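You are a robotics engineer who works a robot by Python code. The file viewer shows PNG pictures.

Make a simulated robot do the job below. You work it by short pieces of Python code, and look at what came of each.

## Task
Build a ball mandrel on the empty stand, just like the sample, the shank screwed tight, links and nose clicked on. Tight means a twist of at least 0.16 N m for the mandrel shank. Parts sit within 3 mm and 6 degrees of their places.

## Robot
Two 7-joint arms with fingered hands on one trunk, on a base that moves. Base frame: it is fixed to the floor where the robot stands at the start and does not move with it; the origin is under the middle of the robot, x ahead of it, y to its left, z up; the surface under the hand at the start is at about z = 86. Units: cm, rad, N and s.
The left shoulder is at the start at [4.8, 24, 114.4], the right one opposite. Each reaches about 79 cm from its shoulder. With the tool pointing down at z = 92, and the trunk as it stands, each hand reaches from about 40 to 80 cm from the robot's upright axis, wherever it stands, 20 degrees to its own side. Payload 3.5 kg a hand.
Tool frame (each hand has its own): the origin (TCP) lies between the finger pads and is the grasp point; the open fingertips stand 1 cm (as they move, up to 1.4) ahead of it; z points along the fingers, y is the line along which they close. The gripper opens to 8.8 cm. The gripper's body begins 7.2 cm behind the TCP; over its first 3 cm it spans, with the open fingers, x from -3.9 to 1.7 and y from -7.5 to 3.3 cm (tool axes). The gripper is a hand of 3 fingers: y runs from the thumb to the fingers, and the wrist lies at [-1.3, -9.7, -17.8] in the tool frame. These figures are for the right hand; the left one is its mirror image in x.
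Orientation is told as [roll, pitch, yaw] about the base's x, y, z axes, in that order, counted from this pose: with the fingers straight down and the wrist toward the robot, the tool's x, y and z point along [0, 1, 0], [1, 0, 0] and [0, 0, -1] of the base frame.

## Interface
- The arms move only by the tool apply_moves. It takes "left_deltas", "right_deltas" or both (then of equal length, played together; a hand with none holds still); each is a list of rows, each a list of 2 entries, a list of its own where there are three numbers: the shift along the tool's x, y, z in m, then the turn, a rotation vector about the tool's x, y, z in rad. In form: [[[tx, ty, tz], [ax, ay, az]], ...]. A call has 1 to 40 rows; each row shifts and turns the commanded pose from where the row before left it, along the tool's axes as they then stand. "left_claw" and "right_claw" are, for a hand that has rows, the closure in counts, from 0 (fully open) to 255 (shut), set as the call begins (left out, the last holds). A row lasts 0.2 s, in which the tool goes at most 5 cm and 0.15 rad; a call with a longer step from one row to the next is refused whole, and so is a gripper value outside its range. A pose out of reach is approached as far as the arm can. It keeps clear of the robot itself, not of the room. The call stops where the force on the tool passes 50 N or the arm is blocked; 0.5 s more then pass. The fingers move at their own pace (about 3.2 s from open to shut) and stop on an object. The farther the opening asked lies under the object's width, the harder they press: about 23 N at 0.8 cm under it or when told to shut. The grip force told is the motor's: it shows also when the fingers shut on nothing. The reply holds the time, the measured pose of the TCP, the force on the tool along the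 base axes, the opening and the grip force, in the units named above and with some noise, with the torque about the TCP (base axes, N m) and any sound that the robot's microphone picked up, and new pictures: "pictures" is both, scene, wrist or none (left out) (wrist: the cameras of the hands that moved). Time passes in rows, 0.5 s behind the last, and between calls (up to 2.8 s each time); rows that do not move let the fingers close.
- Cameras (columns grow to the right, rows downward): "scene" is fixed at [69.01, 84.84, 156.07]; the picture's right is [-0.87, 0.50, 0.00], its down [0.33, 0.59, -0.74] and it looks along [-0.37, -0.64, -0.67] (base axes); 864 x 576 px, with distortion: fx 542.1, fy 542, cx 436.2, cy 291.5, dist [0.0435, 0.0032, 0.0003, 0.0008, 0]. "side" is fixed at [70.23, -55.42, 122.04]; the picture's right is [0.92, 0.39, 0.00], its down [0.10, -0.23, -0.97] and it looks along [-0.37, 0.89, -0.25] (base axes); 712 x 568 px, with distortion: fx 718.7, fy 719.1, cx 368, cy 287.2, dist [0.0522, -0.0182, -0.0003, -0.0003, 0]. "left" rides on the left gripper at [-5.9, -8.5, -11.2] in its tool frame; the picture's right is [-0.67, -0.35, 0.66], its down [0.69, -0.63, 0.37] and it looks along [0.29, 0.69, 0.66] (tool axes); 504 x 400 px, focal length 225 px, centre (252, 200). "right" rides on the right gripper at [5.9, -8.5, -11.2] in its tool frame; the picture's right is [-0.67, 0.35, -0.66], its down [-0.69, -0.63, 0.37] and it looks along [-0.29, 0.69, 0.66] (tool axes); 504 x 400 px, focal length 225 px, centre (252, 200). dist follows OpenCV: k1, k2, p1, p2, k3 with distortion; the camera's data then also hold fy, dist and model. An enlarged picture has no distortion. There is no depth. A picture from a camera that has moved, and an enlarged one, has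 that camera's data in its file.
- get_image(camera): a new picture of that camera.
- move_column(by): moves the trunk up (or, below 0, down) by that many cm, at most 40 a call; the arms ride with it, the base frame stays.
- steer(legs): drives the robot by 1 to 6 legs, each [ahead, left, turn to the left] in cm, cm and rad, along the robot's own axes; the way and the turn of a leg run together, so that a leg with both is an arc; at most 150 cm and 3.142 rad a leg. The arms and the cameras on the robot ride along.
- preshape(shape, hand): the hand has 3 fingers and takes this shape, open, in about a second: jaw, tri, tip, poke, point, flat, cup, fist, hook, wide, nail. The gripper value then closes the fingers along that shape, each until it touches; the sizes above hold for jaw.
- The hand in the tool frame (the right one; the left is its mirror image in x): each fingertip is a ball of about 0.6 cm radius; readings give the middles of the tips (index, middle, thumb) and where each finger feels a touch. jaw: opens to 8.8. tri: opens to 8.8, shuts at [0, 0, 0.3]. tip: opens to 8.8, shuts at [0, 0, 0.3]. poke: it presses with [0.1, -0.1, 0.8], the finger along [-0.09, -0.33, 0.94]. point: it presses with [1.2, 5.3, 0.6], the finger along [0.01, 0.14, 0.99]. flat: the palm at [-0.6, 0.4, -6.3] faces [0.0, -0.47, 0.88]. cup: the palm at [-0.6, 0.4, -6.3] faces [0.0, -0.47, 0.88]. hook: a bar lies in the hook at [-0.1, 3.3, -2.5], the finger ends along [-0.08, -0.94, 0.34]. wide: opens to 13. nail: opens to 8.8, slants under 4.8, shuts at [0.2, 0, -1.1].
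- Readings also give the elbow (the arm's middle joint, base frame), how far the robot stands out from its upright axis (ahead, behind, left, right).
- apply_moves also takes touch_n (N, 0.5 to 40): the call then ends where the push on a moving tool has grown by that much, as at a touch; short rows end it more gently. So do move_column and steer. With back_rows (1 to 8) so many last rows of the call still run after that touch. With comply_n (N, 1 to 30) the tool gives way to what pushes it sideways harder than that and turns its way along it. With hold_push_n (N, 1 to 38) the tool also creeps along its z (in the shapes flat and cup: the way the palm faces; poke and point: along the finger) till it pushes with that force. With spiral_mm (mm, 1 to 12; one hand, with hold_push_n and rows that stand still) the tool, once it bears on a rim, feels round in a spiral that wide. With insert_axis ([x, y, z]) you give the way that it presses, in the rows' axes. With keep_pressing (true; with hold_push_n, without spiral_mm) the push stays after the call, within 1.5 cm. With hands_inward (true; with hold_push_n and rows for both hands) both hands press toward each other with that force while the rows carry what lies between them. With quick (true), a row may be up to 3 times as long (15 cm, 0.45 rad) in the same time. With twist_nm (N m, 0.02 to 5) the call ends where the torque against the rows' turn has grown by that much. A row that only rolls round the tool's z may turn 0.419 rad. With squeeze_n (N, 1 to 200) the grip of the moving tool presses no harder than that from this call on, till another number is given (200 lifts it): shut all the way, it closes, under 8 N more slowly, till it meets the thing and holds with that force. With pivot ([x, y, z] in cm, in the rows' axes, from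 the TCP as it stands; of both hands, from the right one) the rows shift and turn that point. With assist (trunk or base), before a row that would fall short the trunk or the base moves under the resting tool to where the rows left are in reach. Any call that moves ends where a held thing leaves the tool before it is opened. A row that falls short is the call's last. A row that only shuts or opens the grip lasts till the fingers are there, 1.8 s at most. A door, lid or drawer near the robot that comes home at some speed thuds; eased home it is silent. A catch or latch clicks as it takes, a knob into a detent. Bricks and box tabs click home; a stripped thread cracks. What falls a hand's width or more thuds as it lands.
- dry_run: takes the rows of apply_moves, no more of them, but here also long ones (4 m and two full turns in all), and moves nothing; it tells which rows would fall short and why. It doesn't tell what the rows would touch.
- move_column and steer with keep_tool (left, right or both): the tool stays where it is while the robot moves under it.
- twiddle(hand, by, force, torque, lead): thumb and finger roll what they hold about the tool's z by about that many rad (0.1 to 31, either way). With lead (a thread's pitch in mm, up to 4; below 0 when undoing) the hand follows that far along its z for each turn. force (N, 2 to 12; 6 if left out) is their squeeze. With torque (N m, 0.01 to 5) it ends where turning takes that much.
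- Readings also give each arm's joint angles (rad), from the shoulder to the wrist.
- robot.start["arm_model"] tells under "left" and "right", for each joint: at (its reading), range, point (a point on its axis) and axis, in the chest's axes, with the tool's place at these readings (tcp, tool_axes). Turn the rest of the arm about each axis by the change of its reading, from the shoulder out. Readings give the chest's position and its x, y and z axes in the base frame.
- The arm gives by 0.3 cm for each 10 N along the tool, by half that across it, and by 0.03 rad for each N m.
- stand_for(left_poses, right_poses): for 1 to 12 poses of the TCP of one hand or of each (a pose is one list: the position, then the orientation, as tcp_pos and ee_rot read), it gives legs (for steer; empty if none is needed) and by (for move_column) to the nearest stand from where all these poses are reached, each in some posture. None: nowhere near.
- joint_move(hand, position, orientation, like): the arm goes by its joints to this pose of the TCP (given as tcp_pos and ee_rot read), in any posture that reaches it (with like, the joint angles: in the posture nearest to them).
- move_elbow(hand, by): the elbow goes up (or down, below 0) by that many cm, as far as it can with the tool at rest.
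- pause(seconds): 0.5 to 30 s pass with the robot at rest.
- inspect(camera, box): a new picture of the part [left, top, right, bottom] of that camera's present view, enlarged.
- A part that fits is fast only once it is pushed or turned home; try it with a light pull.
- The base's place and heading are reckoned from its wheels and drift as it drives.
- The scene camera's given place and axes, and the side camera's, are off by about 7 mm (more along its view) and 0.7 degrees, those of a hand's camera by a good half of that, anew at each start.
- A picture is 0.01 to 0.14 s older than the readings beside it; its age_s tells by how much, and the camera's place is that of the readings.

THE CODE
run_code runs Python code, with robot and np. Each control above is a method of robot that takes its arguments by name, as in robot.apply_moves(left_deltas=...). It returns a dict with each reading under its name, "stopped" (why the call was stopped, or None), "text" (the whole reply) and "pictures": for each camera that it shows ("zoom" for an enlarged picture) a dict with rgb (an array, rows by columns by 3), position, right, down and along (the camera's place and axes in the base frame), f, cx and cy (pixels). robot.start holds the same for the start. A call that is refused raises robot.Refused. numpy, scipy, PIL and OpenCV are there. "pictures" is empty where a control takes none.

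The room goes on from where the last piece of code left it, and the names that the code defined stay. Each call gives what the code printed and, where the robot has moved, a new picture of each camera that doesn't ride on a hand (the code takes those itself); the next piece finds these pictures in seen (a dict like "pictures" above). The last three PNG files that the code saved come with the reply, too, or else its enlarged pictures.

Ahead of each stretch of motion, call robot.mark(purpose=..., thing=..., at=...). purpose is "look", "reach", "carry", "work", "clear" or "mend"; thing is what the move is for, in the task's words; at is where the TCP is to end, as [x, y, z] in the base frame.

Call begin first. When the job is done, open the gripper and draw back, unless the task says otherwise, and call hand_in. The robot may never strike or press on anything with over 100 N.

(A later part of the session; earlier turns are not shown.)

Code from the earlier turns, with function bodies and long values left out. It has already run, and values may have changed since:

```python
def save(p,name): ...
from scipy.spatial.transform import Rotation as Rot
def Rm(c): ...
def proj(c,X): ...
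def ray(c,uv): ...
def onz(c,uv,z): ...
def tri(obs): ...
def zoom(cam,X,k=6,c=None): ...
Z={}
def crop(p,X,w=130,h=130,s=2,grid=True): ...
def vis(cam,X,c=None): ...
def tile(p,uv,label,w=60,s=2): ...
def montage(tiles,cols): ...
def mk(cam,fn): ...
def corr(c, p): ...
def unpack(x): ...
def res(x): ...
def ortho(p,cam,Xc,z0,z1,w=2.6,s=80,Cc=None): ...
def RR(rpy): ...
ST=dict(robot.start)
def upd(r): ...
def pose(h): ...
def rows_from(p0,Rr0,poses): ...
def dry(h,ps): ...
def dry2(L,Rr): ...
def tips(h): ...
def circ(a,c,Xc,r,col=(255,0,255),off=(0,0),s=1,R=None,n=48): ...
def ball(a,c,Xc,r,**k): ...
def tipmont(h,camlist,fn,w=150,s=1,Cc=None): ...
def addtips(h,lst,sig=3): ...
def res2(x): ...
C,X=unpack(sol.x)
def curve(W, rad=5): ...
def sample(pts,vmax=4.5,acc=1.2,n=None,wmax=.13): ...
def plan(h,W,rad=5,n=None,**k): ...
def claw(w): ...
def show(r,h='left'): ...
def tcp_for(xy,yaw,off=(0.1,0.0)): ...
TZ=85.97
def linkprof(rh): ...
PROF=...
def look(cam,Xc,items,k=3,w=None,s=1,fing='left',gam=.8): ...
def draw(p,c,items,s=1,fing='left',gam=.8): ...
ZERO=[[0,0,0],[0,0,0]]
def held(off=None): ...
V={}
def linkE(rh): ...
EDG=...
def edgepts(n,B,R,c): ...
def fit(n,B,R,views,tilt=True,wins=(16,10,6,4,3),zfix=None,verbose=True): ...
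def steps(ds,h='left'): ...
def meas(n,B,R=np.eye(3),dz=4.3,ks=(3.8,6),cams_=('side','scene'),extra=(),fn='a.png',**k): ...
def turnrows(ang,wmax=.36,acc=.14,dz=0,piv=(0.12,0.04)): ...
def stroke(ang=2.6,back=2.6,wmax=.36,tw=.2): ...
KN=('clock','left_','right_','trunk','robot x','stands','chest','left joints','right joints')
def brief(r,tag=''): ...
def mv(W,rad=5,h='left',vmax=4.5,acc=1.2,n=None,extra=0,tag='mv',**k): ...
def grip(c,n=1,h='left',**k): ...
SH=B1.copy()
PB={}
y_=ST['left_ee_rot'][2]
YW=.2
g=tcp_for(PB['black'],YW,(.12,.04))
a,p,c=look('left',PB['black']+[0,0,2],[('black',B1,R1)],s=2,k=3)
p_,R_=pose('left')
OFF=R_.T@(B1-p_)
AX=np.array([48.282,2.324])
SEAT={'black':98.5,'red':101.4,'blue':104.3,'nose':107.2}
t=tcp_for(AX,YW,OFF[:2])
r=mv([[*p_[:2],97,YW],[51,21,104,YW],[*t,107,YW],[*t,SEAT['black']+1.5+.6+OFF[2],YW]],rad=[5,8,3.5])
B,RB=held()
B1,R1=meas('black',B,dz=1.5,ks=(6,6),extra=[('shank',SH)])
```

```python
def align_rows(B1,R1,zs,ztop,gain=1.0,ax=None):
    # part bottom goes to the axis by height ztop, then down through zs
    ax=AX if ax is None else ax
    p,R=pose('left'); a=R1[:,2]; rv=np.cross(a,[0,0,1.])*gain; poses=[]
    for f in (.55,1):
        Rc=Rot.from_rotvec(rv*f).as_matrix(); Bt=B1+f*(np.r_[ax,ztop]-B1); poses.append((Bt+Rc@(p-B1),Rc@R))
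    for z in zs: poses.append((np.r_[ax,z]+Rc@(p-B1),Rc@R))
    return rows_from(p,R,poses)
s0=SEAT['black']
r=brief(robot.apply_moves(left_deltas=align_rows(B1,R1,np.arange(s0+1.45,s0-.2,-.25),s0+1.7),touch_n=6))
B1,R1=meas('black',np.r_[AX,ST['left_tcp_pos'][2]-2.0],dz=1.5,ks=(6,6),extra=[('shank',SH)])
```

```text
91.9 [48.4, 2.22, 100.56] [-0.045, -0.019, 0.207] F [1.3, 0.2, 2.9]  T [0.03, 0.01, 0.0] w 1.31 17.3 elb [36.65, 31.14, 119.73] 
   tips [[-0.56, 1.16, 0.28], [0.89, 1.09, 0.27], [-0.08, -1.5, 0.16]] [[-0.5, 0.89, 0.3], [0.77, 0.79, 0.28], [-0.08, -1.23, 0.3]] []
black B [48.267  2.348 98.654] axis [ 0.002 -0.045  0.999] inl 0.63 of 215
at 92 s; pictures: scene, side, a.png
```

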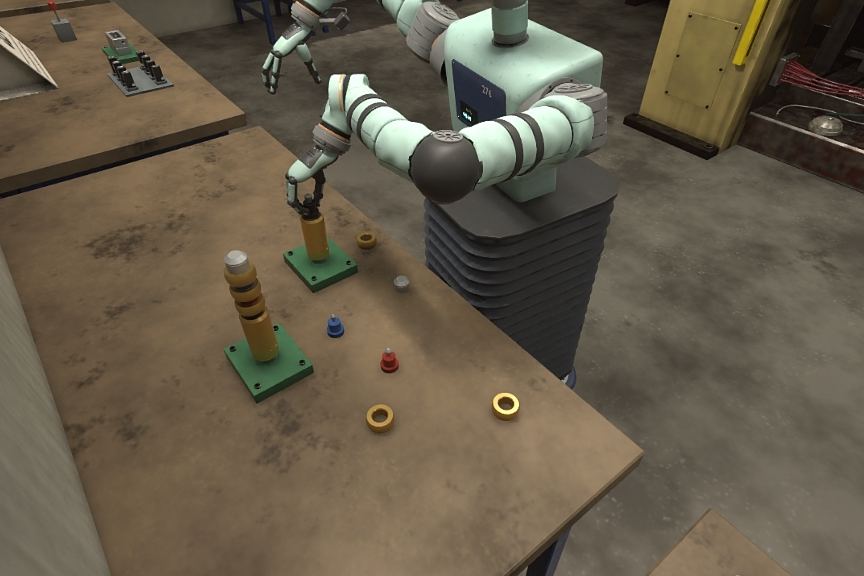

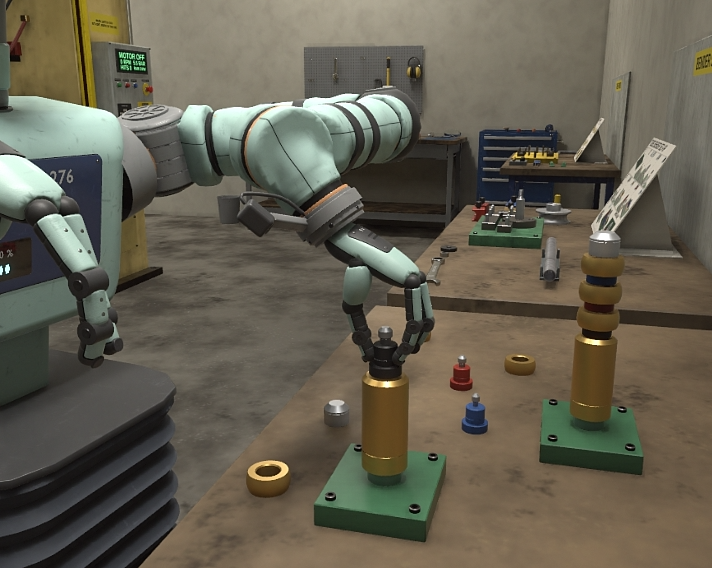

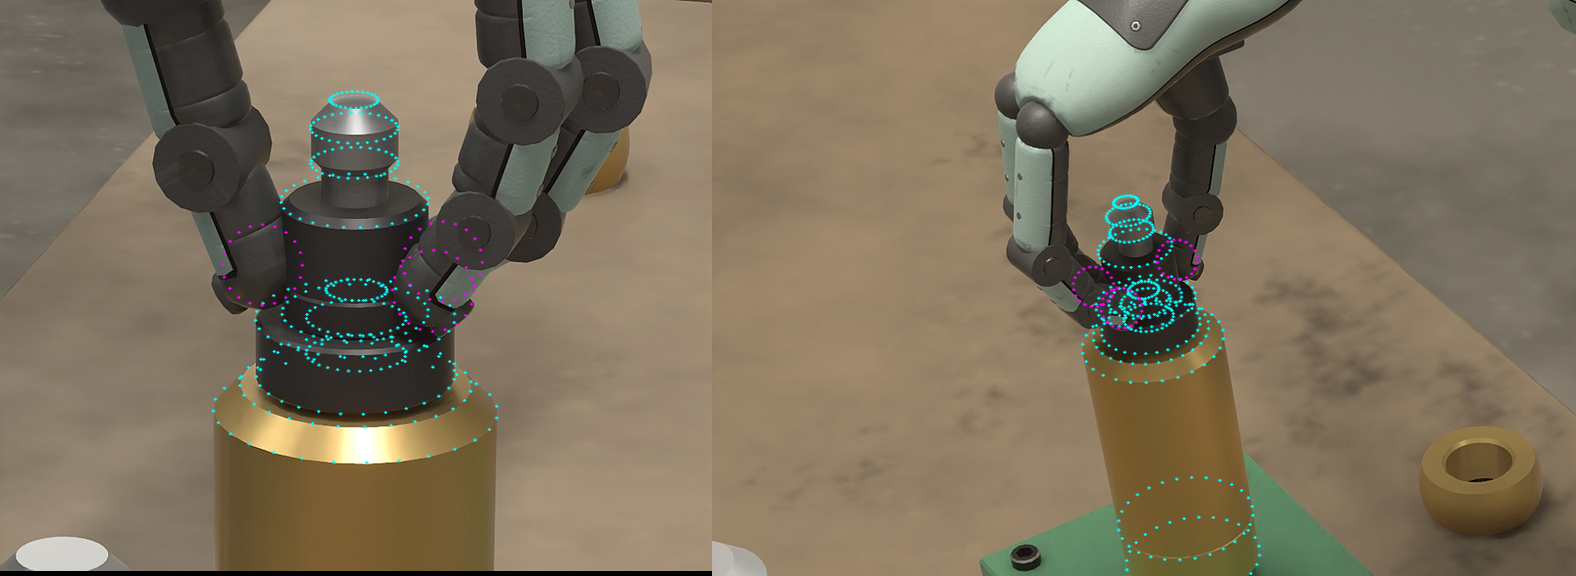

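```python
robot.mark(purpose='work',thing='black link',at=[48.4,2.25,100.3])
r=brief(robot.apply_moves(left_deltas=steps([[0,.03,-.1]]*2+[[0,0,-.1]]*6),touch_n=17))
B1,R1=meas('black',np.r_[AX,98.55],dz=1.5,ks=(6,6),extra=[],wins=(10,6,4,3))
```

```text
93.9 [48.52, 2.24, 100.39] [-0.047, -0.023, 0.204] F [-0.4, 1.3, 17.7]  T [0.03, 0.02, -0.02] w 1.37 18.1 elb [36.26, 30.91, 119.11] 
   tips [[-0.62, 1.16, 0.35], [0.79, 1.13, 0.24], [-0.08, -1.5, 0.16]] [[-0.46, 0.94, 0.49], [0.87, 0.81, 0.35], [-0.12, -1.23, 0.42]] ['heard: snap']
black B [48.256  2.409 98.553] axis [ 0.018 -0.05   0.999] inl 0.63 of 214
at 94 s; pictures: scene, side, a.png
```

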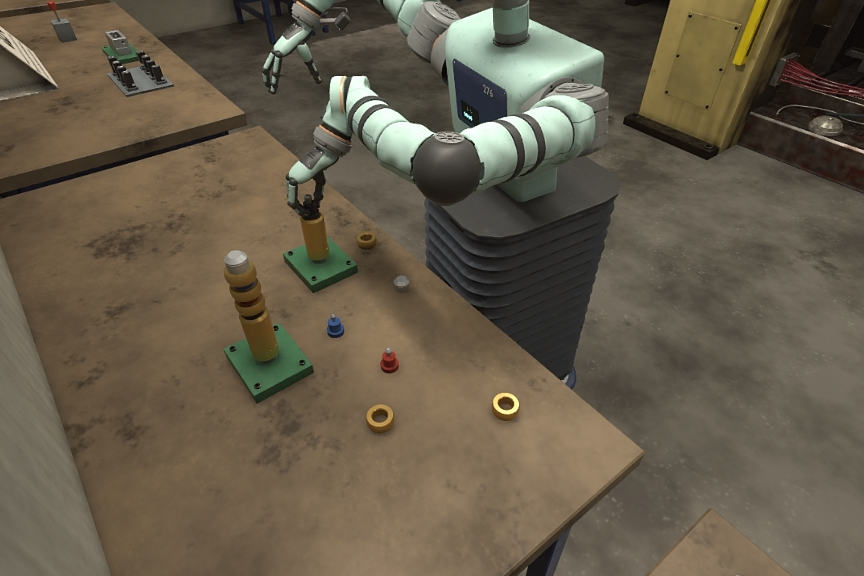

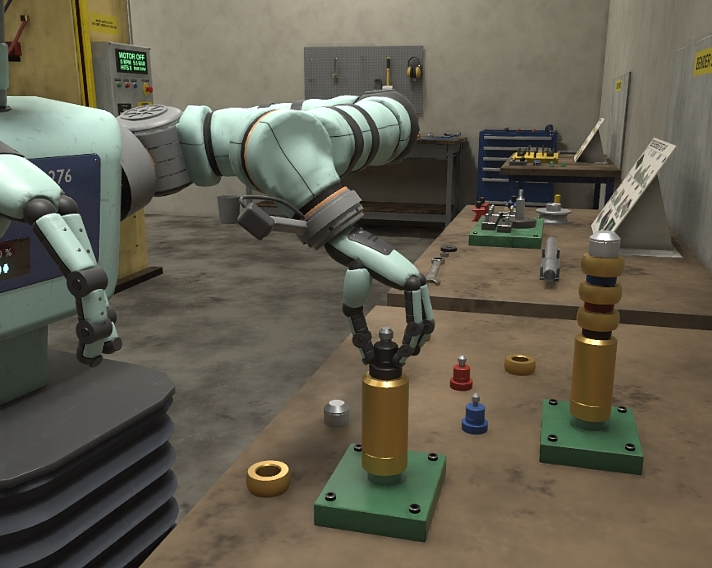

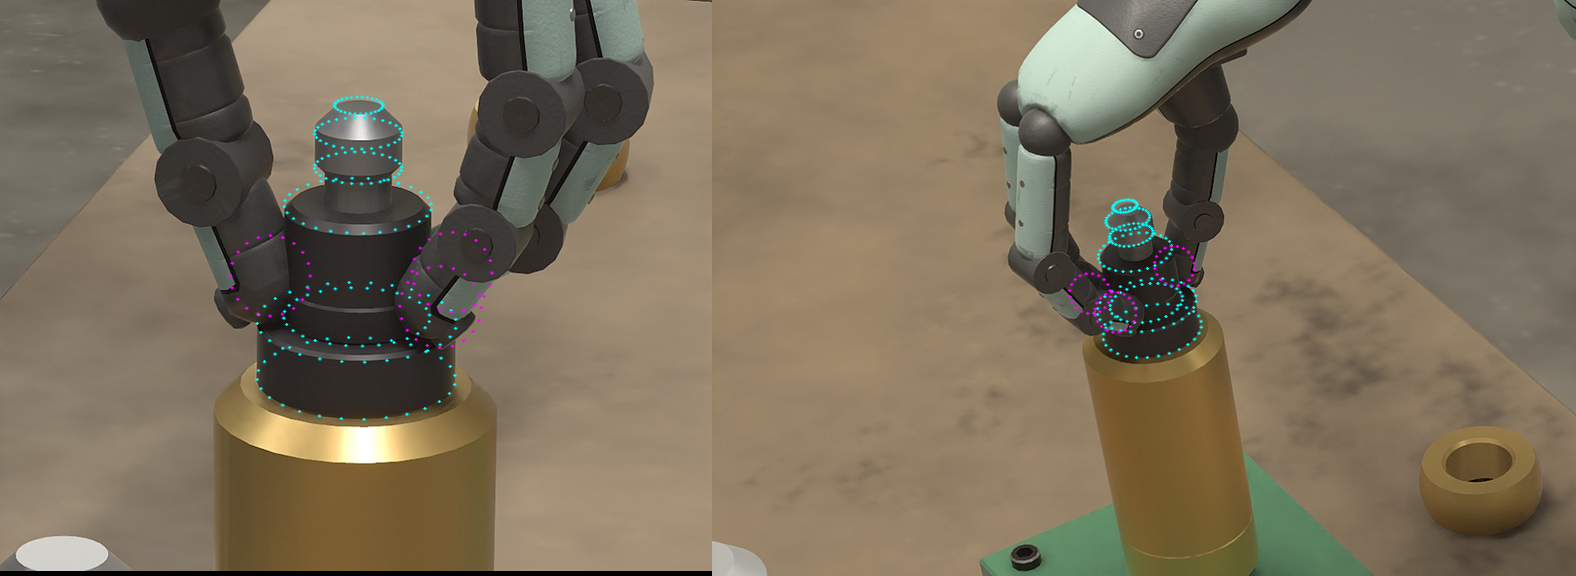

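```python
r=brief(robot.apply_moves(left_deltas=steps([[0,0,.25]]*2+[[0,0,.15]]*3)))
B1,R1=meas('black',np.r_[AX,98.55],dz=1.5,ks=(6,6),extra=[],wins=(10,6,4,3))
```

```text
95.2 [48.42, 2.19, 100.53] [-0.045, -0.016, 0.206] F [-1.1, 0.2, -1.2]  T [-0.01, 0.01, 0.04] w 1.35 17.8 elb [36.35, 30.9, 119.52] 
   tips [[-0.53, 1.19, 0.28], [1.04, 1.21, 0.16], [-0.08, -1.5, 0.16]] [[-0.39, 0.92, 0.35], [0.8, 0.84, 0.38], [0.04, -1.14, 0.37]] []
black B [48.254  2.409 98.559] axis [ 0.018 -0.049  0.999] inl 0.66 of 210
at 95 s; pictures: scene, side, a.png
```

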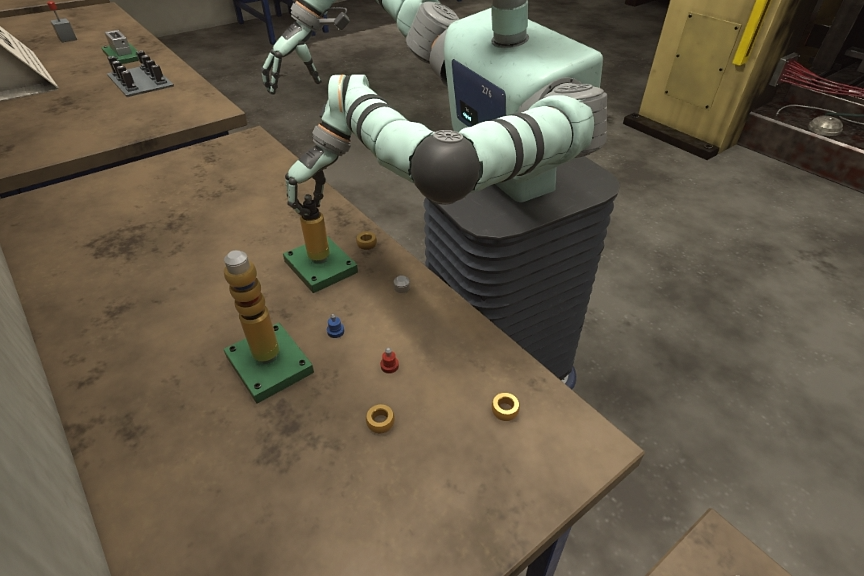

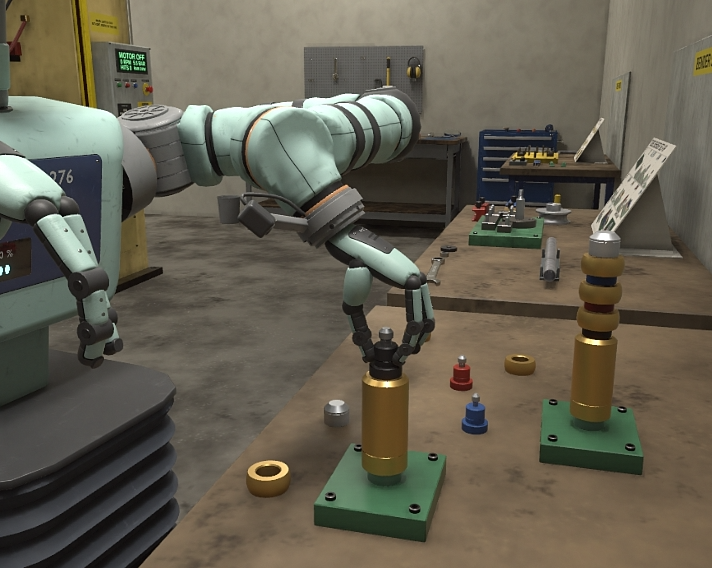

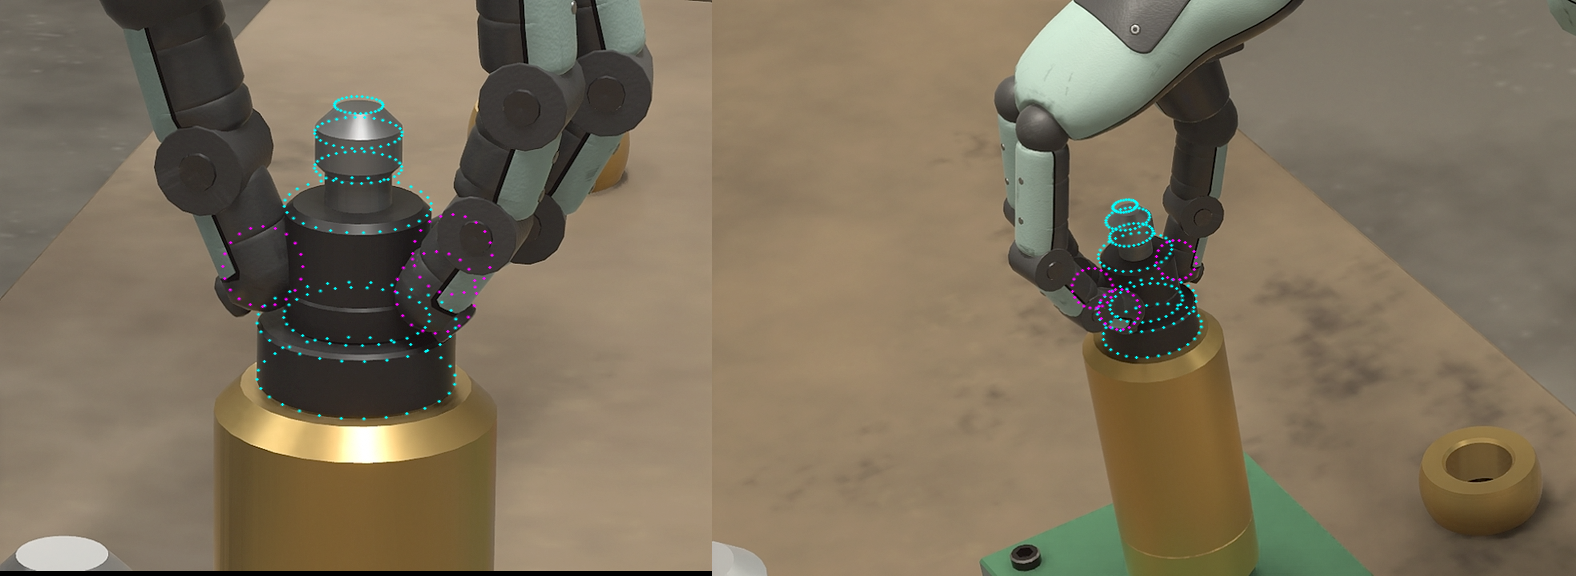

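```python
r=brief(robot.apply_moves(left_deltas=steps([[0,0,.1]]*3),touch_n=4))
B1,R1=meas('black',np.r_[AX,98.55],dz=1.5,ks=(6,6),extra=[],wins=(10,6,4,3))
for n in ('black','red','blue'): fit(n,PB[n],np.eye(3),[(Z[n,k],corr(Z[n,k],C[k])) for k in ('side','scene')],wins=(6,4,3))
ims=[]
for k,s,w in (('side',2,200),('scene',4,100)):
    p,c=V[k]; t_,o=tile({'rgb':(255*(p['rgb']/255.)**.6).astype(np.uint8)},proj(c,B1+[0,0,2])[0],k,w=w,s=s)
    for rr_,z in PROF['black']: circ(t_,c,np.r_[AX,98.53+z],rr_,off=o,s=s,n=24,col=(0,255,255))
    ims.append(t_)
save(np.hstack(ims),'a.png')
```

```text
96.3 [48.4, 2.21, 100.56] [-0.045, -0.016, 0.206] F [0.8, -0.9, -2.7]  T [0.0, 0.02, 0.02] w 1.35 18.2 elb [36.72, 30.8, 119.92] 
   tips [[-0.53, 1.19, 0.28], [1.04, 1.21, 0.16], [-0.08, -1.5, 0.16]] [[-0.48, 0.89, 0.3], [0.68, 0.73, 0.35], [-0.02, -1.11, 0.31]] ["stopped in row 3 (left hand): the force on the tool changed by as much as was asked; the commanded pose now lies on the row's line, as far along as the tool got"]
black B [48.265  2.391 98.557] axis [ 0.013 -0.042  0.999] inl 0.68 of 210
black B [58.52  33.221 85.96 ] axis [0.001 0.017 1.   ] inl 0.71 of 229
red B [47.572 31.995 86.002] axis [0.003 0.011 1.   ] inl 0.80 of 226
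blue B [52.384 20.301 85.994] axis [0.001 0.012 1.   ] inl 0.82 of 216
at 96 s; pictures: scene, side, a.png
```

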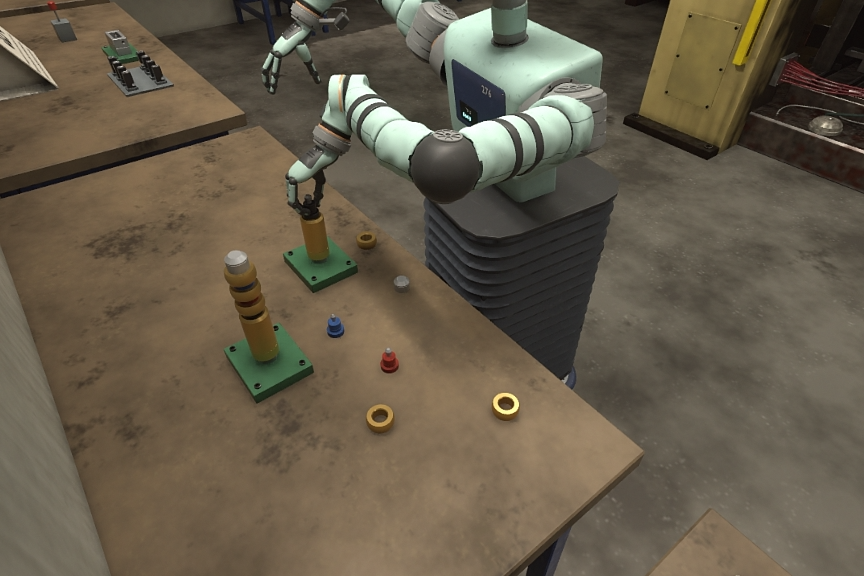

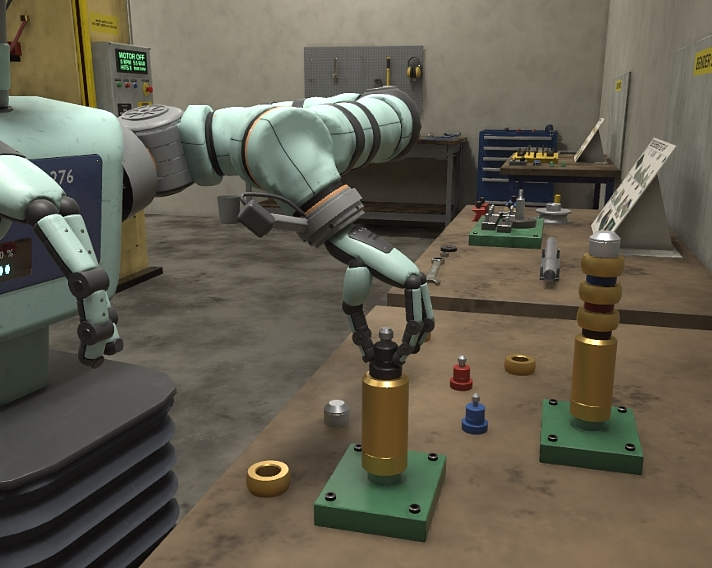

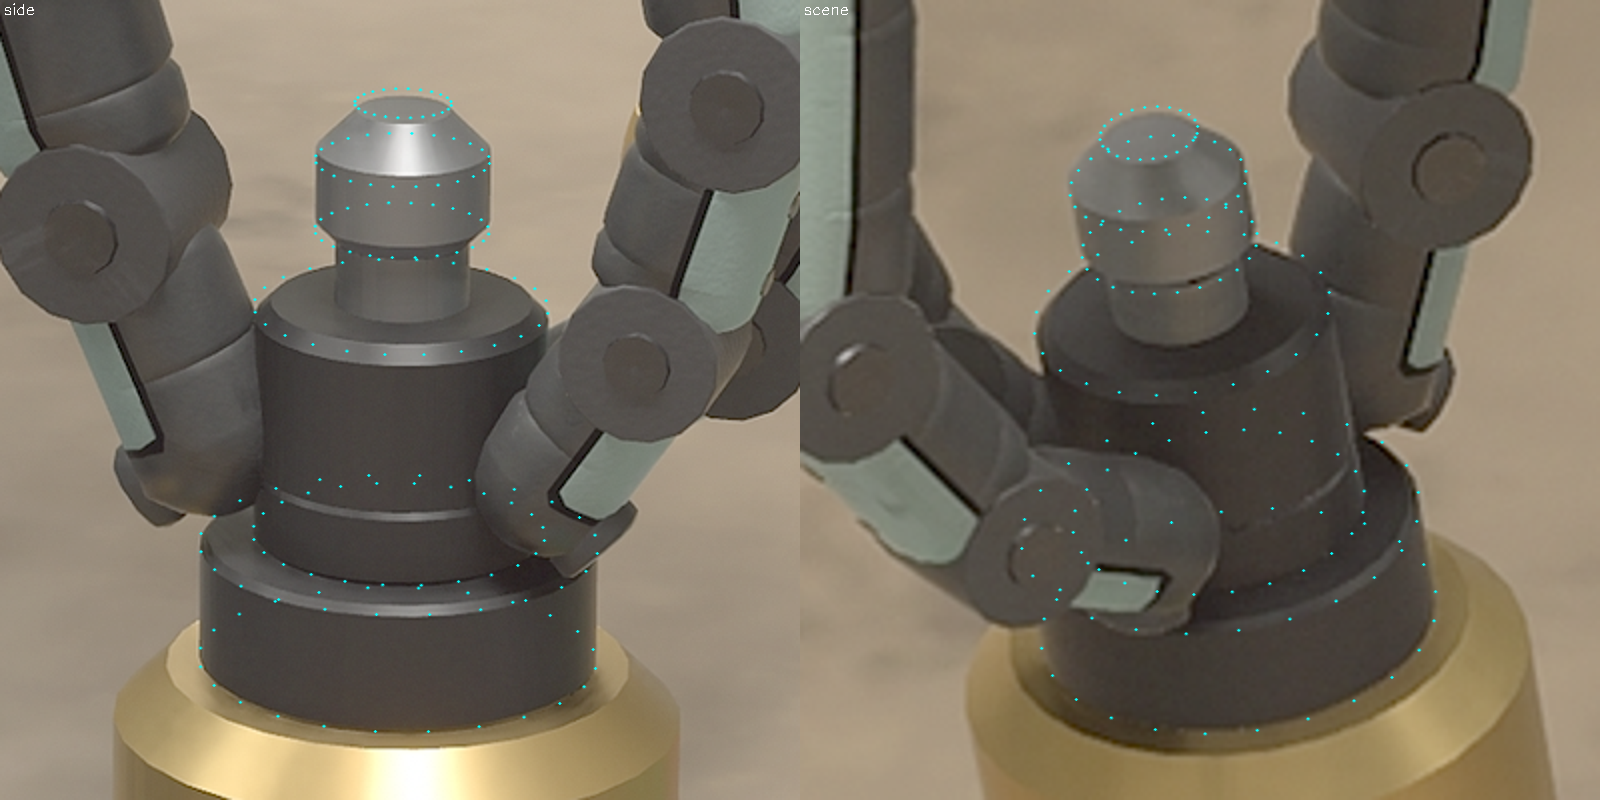

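```python
def linkE(rh): return dict(cyl=[(1.5,.05,.82),(1.1,1.1,2.65),(rh,3.52,3.98)],rim=[(1.5,0,'f'),(1.5,.86,'f'),(1.1,2.70,'f'),(rh,4.01,'f'),(rh,3.48,'f'),(rh-.29,4.33,'a')])
def linkprof(rh): return [(1.5,0),(1.5,.86),(1.1,2.7),(rh,3.48),(rh,4.01),(rh-.29,4.33)]
for n,rh in (('black',.65),('red',.55),('blue',.45)):
    EDG[n]=linkE(rh); PROF[n]=linkprof(rh)
    vv=[(Z[n,k],corr(Z[n,k],C[k])) for k in ('side','scene')]
    fit(n,PB[n],np.eye(3),vv,wins=(4,3)); PB[n],_=fit(n,PB[n],np.eye(3),vv,wins=(4,3),tilt=False)
BK,_=fit('black',np.r_[AX,98.54],np.eye(3),[V['side'],V['scene']],wins=(4,3))
p_,R_=pose('left'); y_=ST['left_ee_rot'][2]
robot.mark(purpose='clear',thing='black link',at=[*map(float,p_)])
grip(claw(3.6))
YA=-.35; g=tcp_for(PB['ballA'],YA,(.12,0))
robot.mark(purpose='reach',thing='ball',at=[*map(float,g),87.2])
r=mv([[*p_[:2],107,y_],[*g,103,YA],[*g,90.0,YA]],rad=[3.2,6],left_claw=claw(5.8),vmax=3.5,acc=1.0)
a,p,c=look('left',PB['ballA']+[0,0,2.5],[('ball',PB['ballA'])],s=2,k=3); save(a,'a.png')
a,p2,c2=look('side',PB['ballA']+[0,0,2.5],[('ball',PB['ballA'])],k=5); save(a,'b.png')
```

```text
black B [58.522 33.264 86.025] axis [0.    0.005 1.   ] inl 0.84 of 258
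black B [58.522 33.278 86.027] axis [0. 0. 1.] inl 0.85 of 257
red B [47.577 32.008 86.037] axis [0.001 0.004 1.   ] inl 0.94 of 252
red B [47.58  32.018 86.038] axis [0. 0. 1.] inl 0.90 of 252
blue B [52.387 20.313 86.027] axis [0.001 0.004 1.   ] inl 0.88 of 242
blue B [52.389 20.325 86.03 ] axis [0. 0. 1.] inl 0.90 of 242
black B [48.285  2.326 98.551] axis [ 0.001 -0.002  1.   ] inl 0.81 of 249
grip 97.6 [48.41, 2.22, 100.58] [-0.045, -0.018, 0.206] F [0.7, -0.4, -0.1] [-0.16, -0.21, -0.89] T [-0.04, -0.02, -0.03] w 3.44 0.2 elb [36.72, 30.8, 119.92] 
   tips [[-0.43, 2.25, 0.46], [0.93, 2.38, 0.32], [-0.02, -2.54, 0.24]] None []
mv 100.6 [37.09, -0.22, 90.04] [0.0, 0.002, -0.348] F [0.4, -0.9, -0.1]  T [0.02, 0.02, -0.01] w 5.95 0.1 elb [35.63, 32.26, 109.49] 
   tips [[-0.51, 3.5, 0.35], [0.87, 3.49, 0.36], [-0.02, -3.58, 0.32]] None []
at 101 s; pictures: scene, side, a.png, b.png
```

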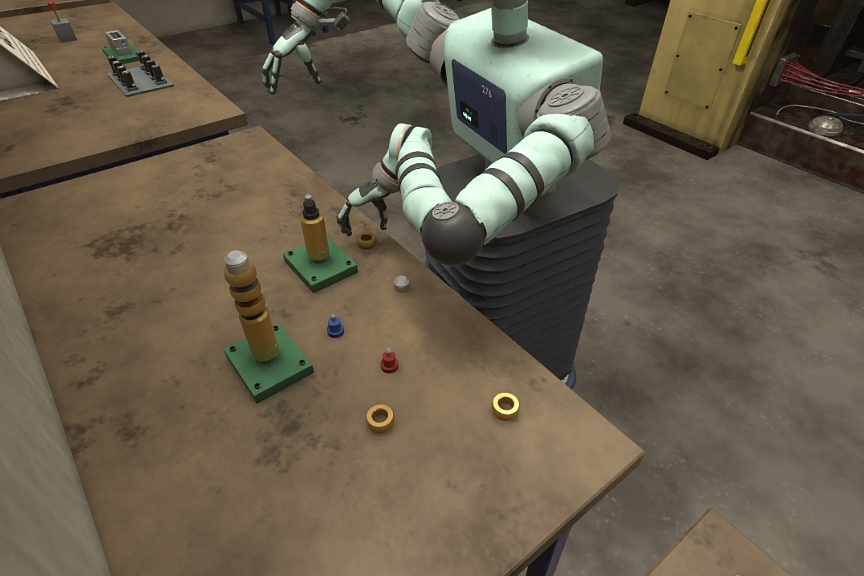

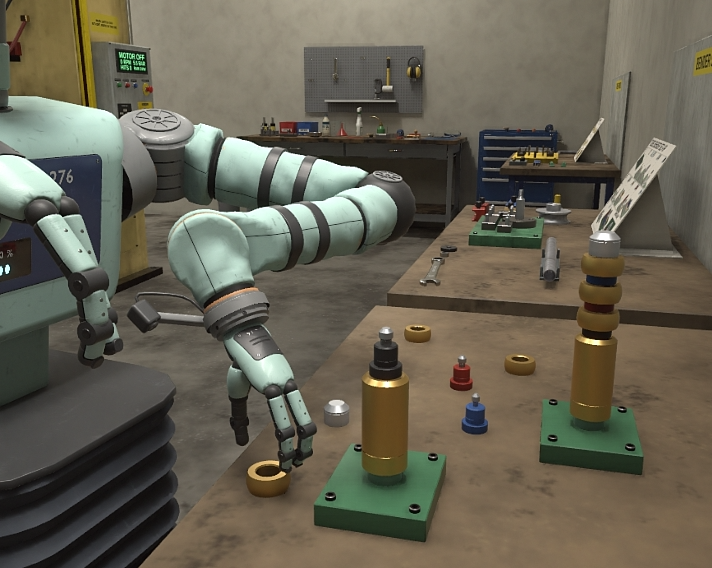

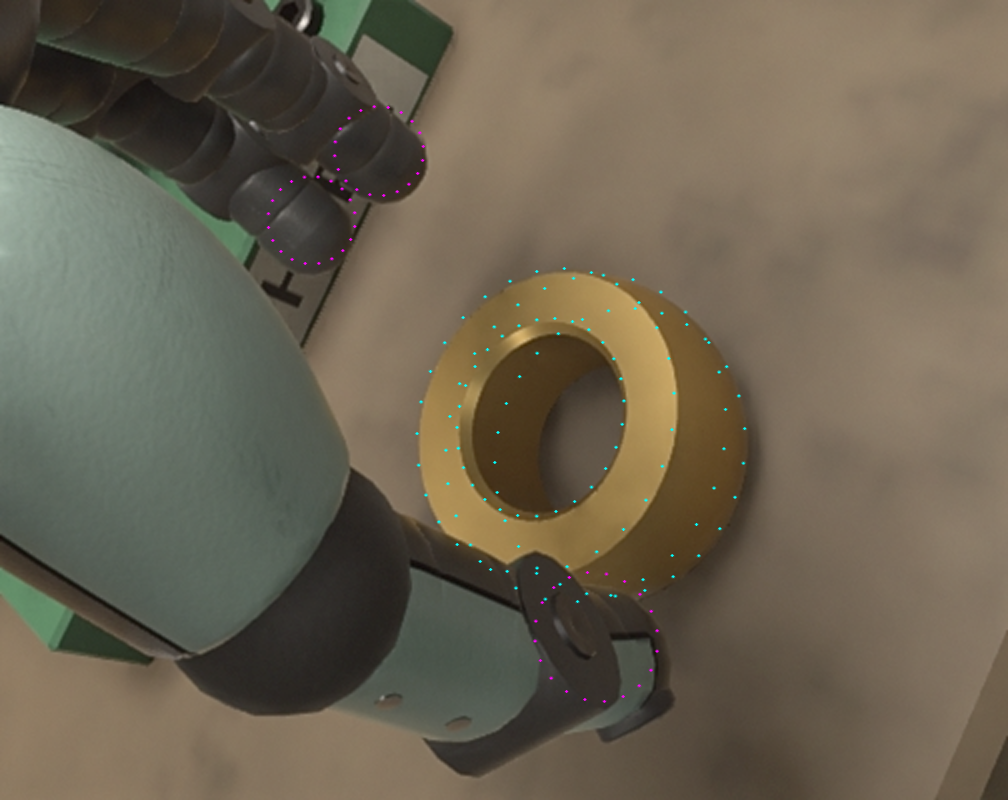

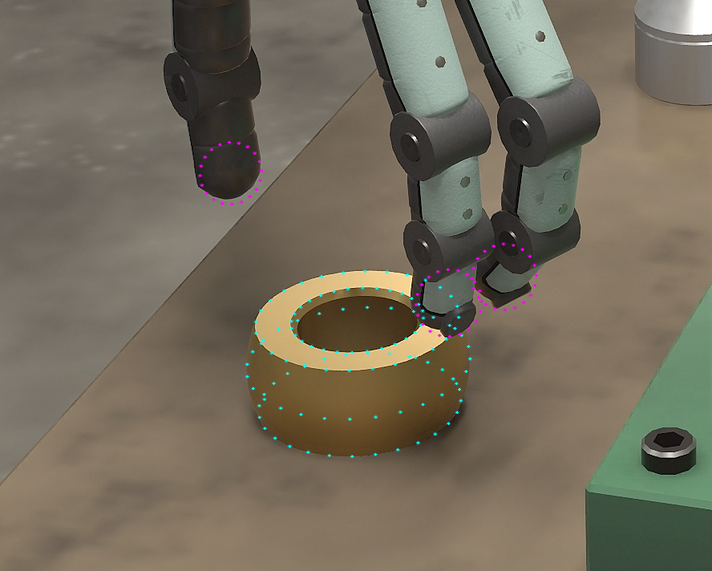

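```python
r=mv([[*g,87.15,YA]],acc=.7)
r=grip(255,squeeze_n=12)
B1,R1=meas('ball',PB['ballA'],dz=1.5,ks=(6,6),wins=(10,6,4,3))
a,p,c=look('left',PB['ballA']+[0,0,1],[('ball',B1,R1)],s=2,k=3); save(a,'b.png')
```

```text
mv 101.9 [37.25, -0.16, 87.28] [0.0, 0.002, -0.348] F [0.3, -0.1, -0.3]  T [-0.01, 0.01, -0.02] w 5.95 0.0 elb [35.05, 32.22, 107.2] 
   tips [[-0.51, 3.5, 0.35], [0.87, 3.49, 0.36], [-0.02, -3.58, 0.32]] None []
grip 103.6 [37.23, -0.15, 87.26] [0.0, 0.002, -0.348] F [0.3, 0.2, -0.3] [0.09, 0.03, 0.05] T [-0.01, -0.01, 0.01] w 3.65 8.3 elb [34.98, 32.5, 106.62] 
   tips [[-0.49, 2.45, 0.31], [0.88, 2.17, 0.29], [0.07, -2.57, 0.29]] [[-0.5, 1.97, 0.24], [0.86, 1.96, 0.26], [-0.02, -2.22, 0.34]] []
ball B [36.977 -0.059 85.994] axis [0.001 0.    1.   ] inl 0.88 of 257
at 104 s; pictures: scene, side, a.png, b.png
```

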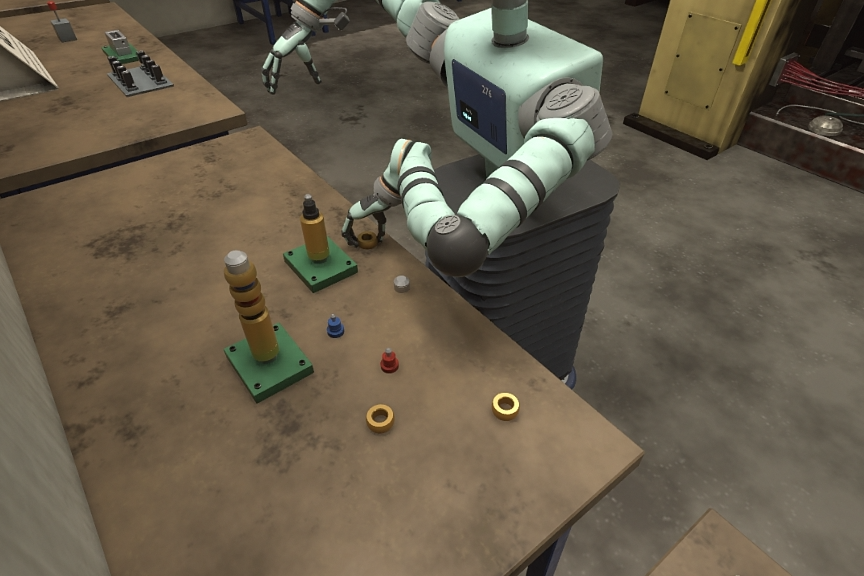

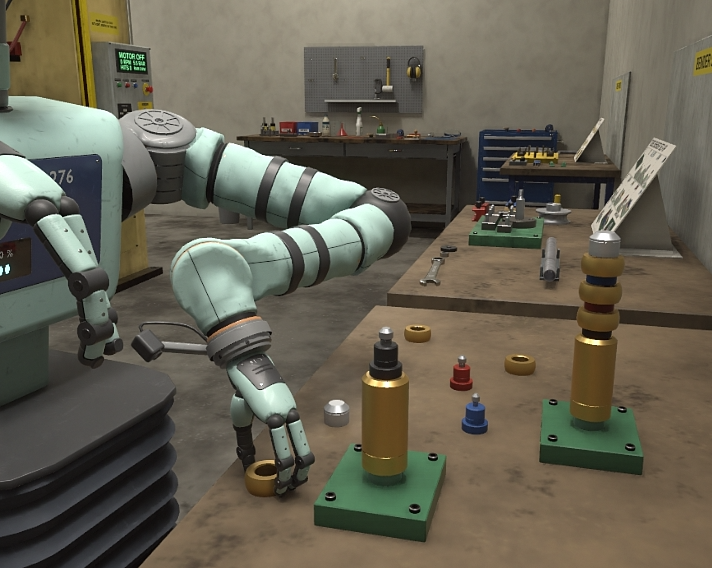

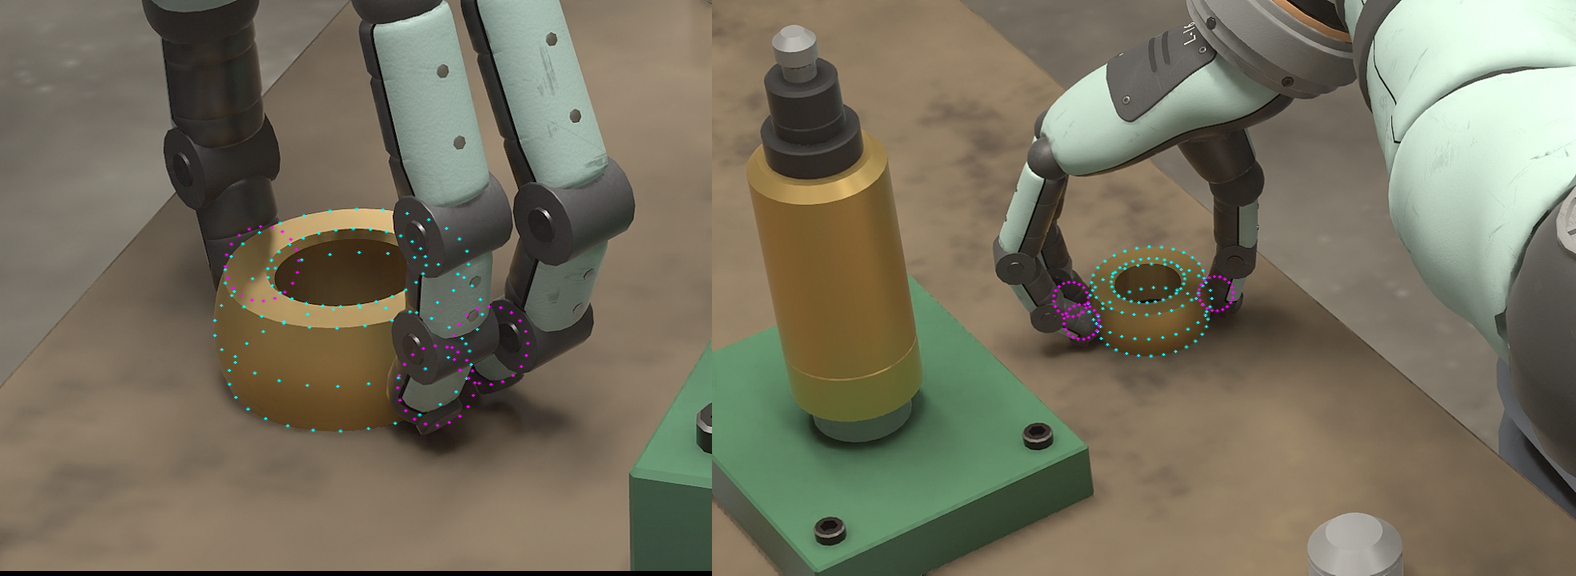

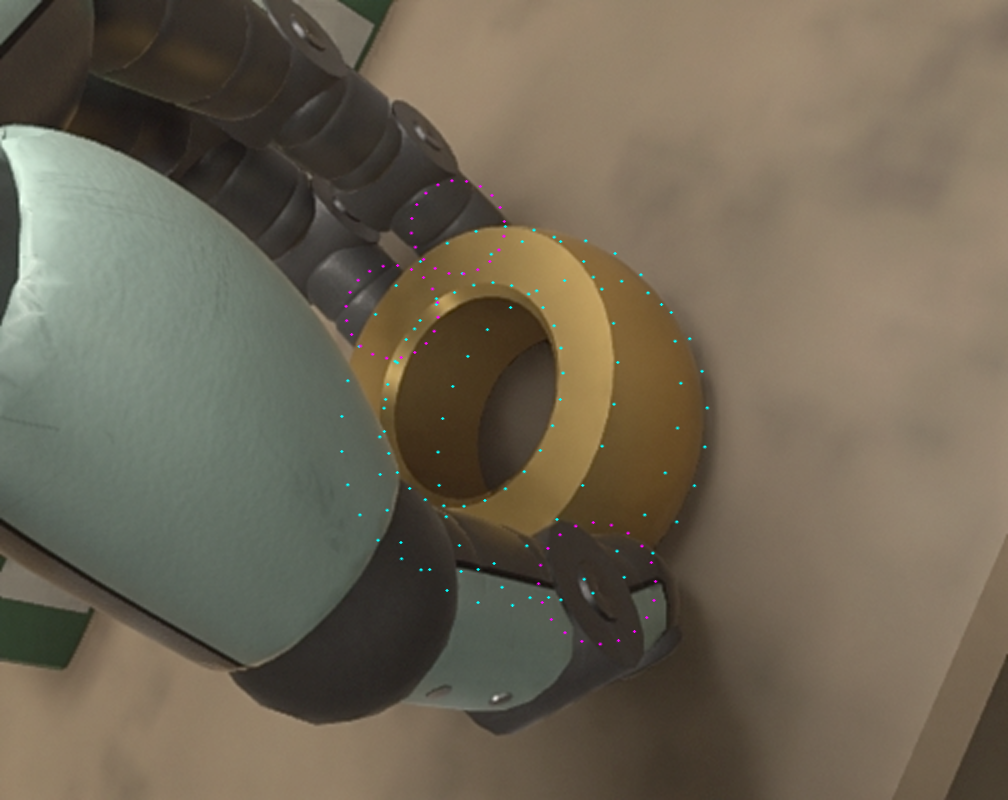

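```python
p_,R_=pose('left'); OFF=R_.T@(B1-p_); print(OFF)
YP=0.0; t=tcp_for(AX,YP,OFF[:2])
robot.mark(purpose='carry',thing='ball',at=[*map(float,t),100.8])
r=mv([[*p_[:2],107.5,YA],[*t,107.5,YP],[*t,103.2+OFF[2],YP]],rad=[6,3],vmax=3.5,acc=1.0)
B,RB=held(); print(B)
B1,R1=meas('ball',B,dz=0,ks=(6,6),extra=[('black',BK)])
```

```text
[-0.001 -0.267  1.266]
mv 106.6 [48.35, 2.29, 104.44] [-0.003, -0.001, -0.008] F [-0.2, -0.3, -1.1]  T [0.0, 0.03, -0.01] w 3.53 11.9 elb [35.76, 32.24, 120.46] 
   tips [[-0.49, 2.45, 0.31], [0.98, 2.29, 0.27], [-0.06, -2.66, 0.17]] [[-0.48, 2.0, 0.31], [0.73, 1.96, 0.29], [0.02, -2.18, 0.3]] []
[ 48.085   2.288 103.173]
ball B [ 48.38    2.346 103.228] axis [0.004 0.008 1.   ] inl 0.96 of 281
at 107 s; pictures: scene, side, a.png
```

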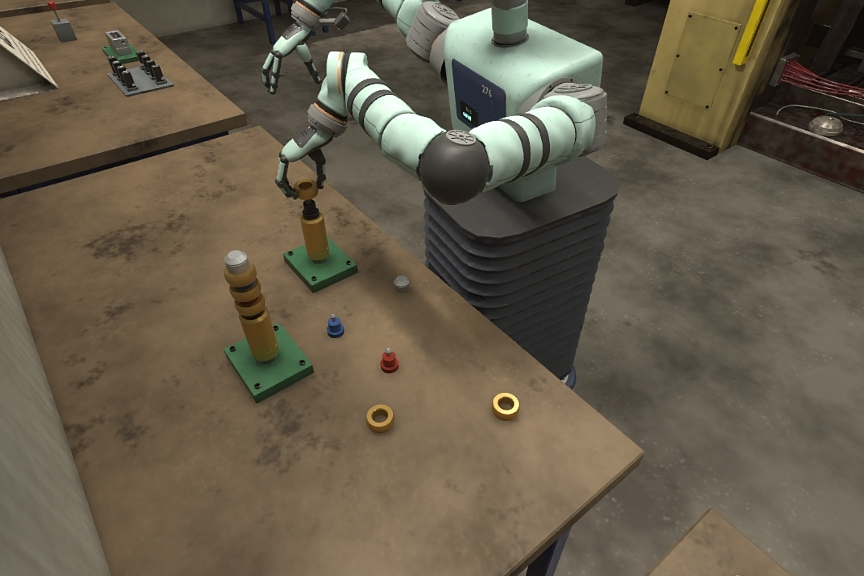

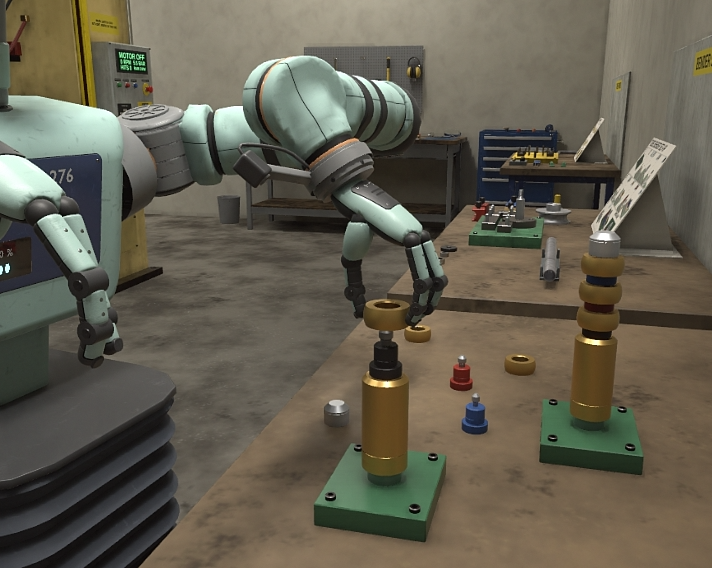

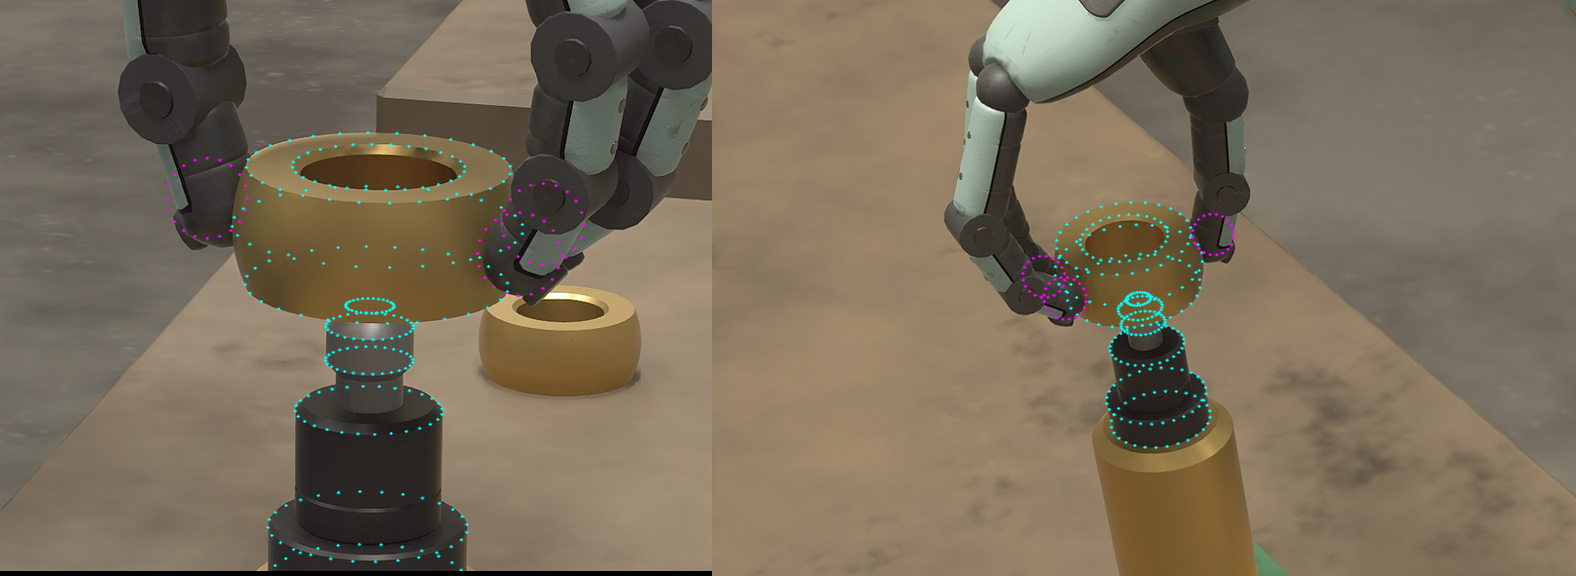

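```python
s0=99.5
r=brief(robot.apply_moves(left_deltas=align_rows(B1,R1,s0+np.array([2.3,1.9,1.55,1.15,.75,.4,.12,-.05,-.2]),s0+2.75),touch_n=4))
B1,R1=meas('ball',np.r_[AX,ST['left_tcp_pos'][2]-1.22],dz=0,ks=(6,6),extra=[])
```

```text
109.0 [48.43, 2.24, 100.61] [0.0, -0.005, -0.01] F [0.3, -0.2, 2.2]  T [-0.03, 0.0, -0.02] w 3.54 12.2 elb [36.2, 32.51, 118.01] 
   tips [[-0.49, 2.45, 0.31], [0.84, 2.35, 0.27], [0.07, -2.64, 0.18]] [[-0.53, 1.92, 0.28], [0.82, 1.92, 0.24], [-0.06, -2.12, 0.19]] []
ball B [48.251  2.338 99.497] axis [ 0.002 -0.002  1.   ] inl 0.93 of 274
at 109 s; pictures: scene, side, a.png
```

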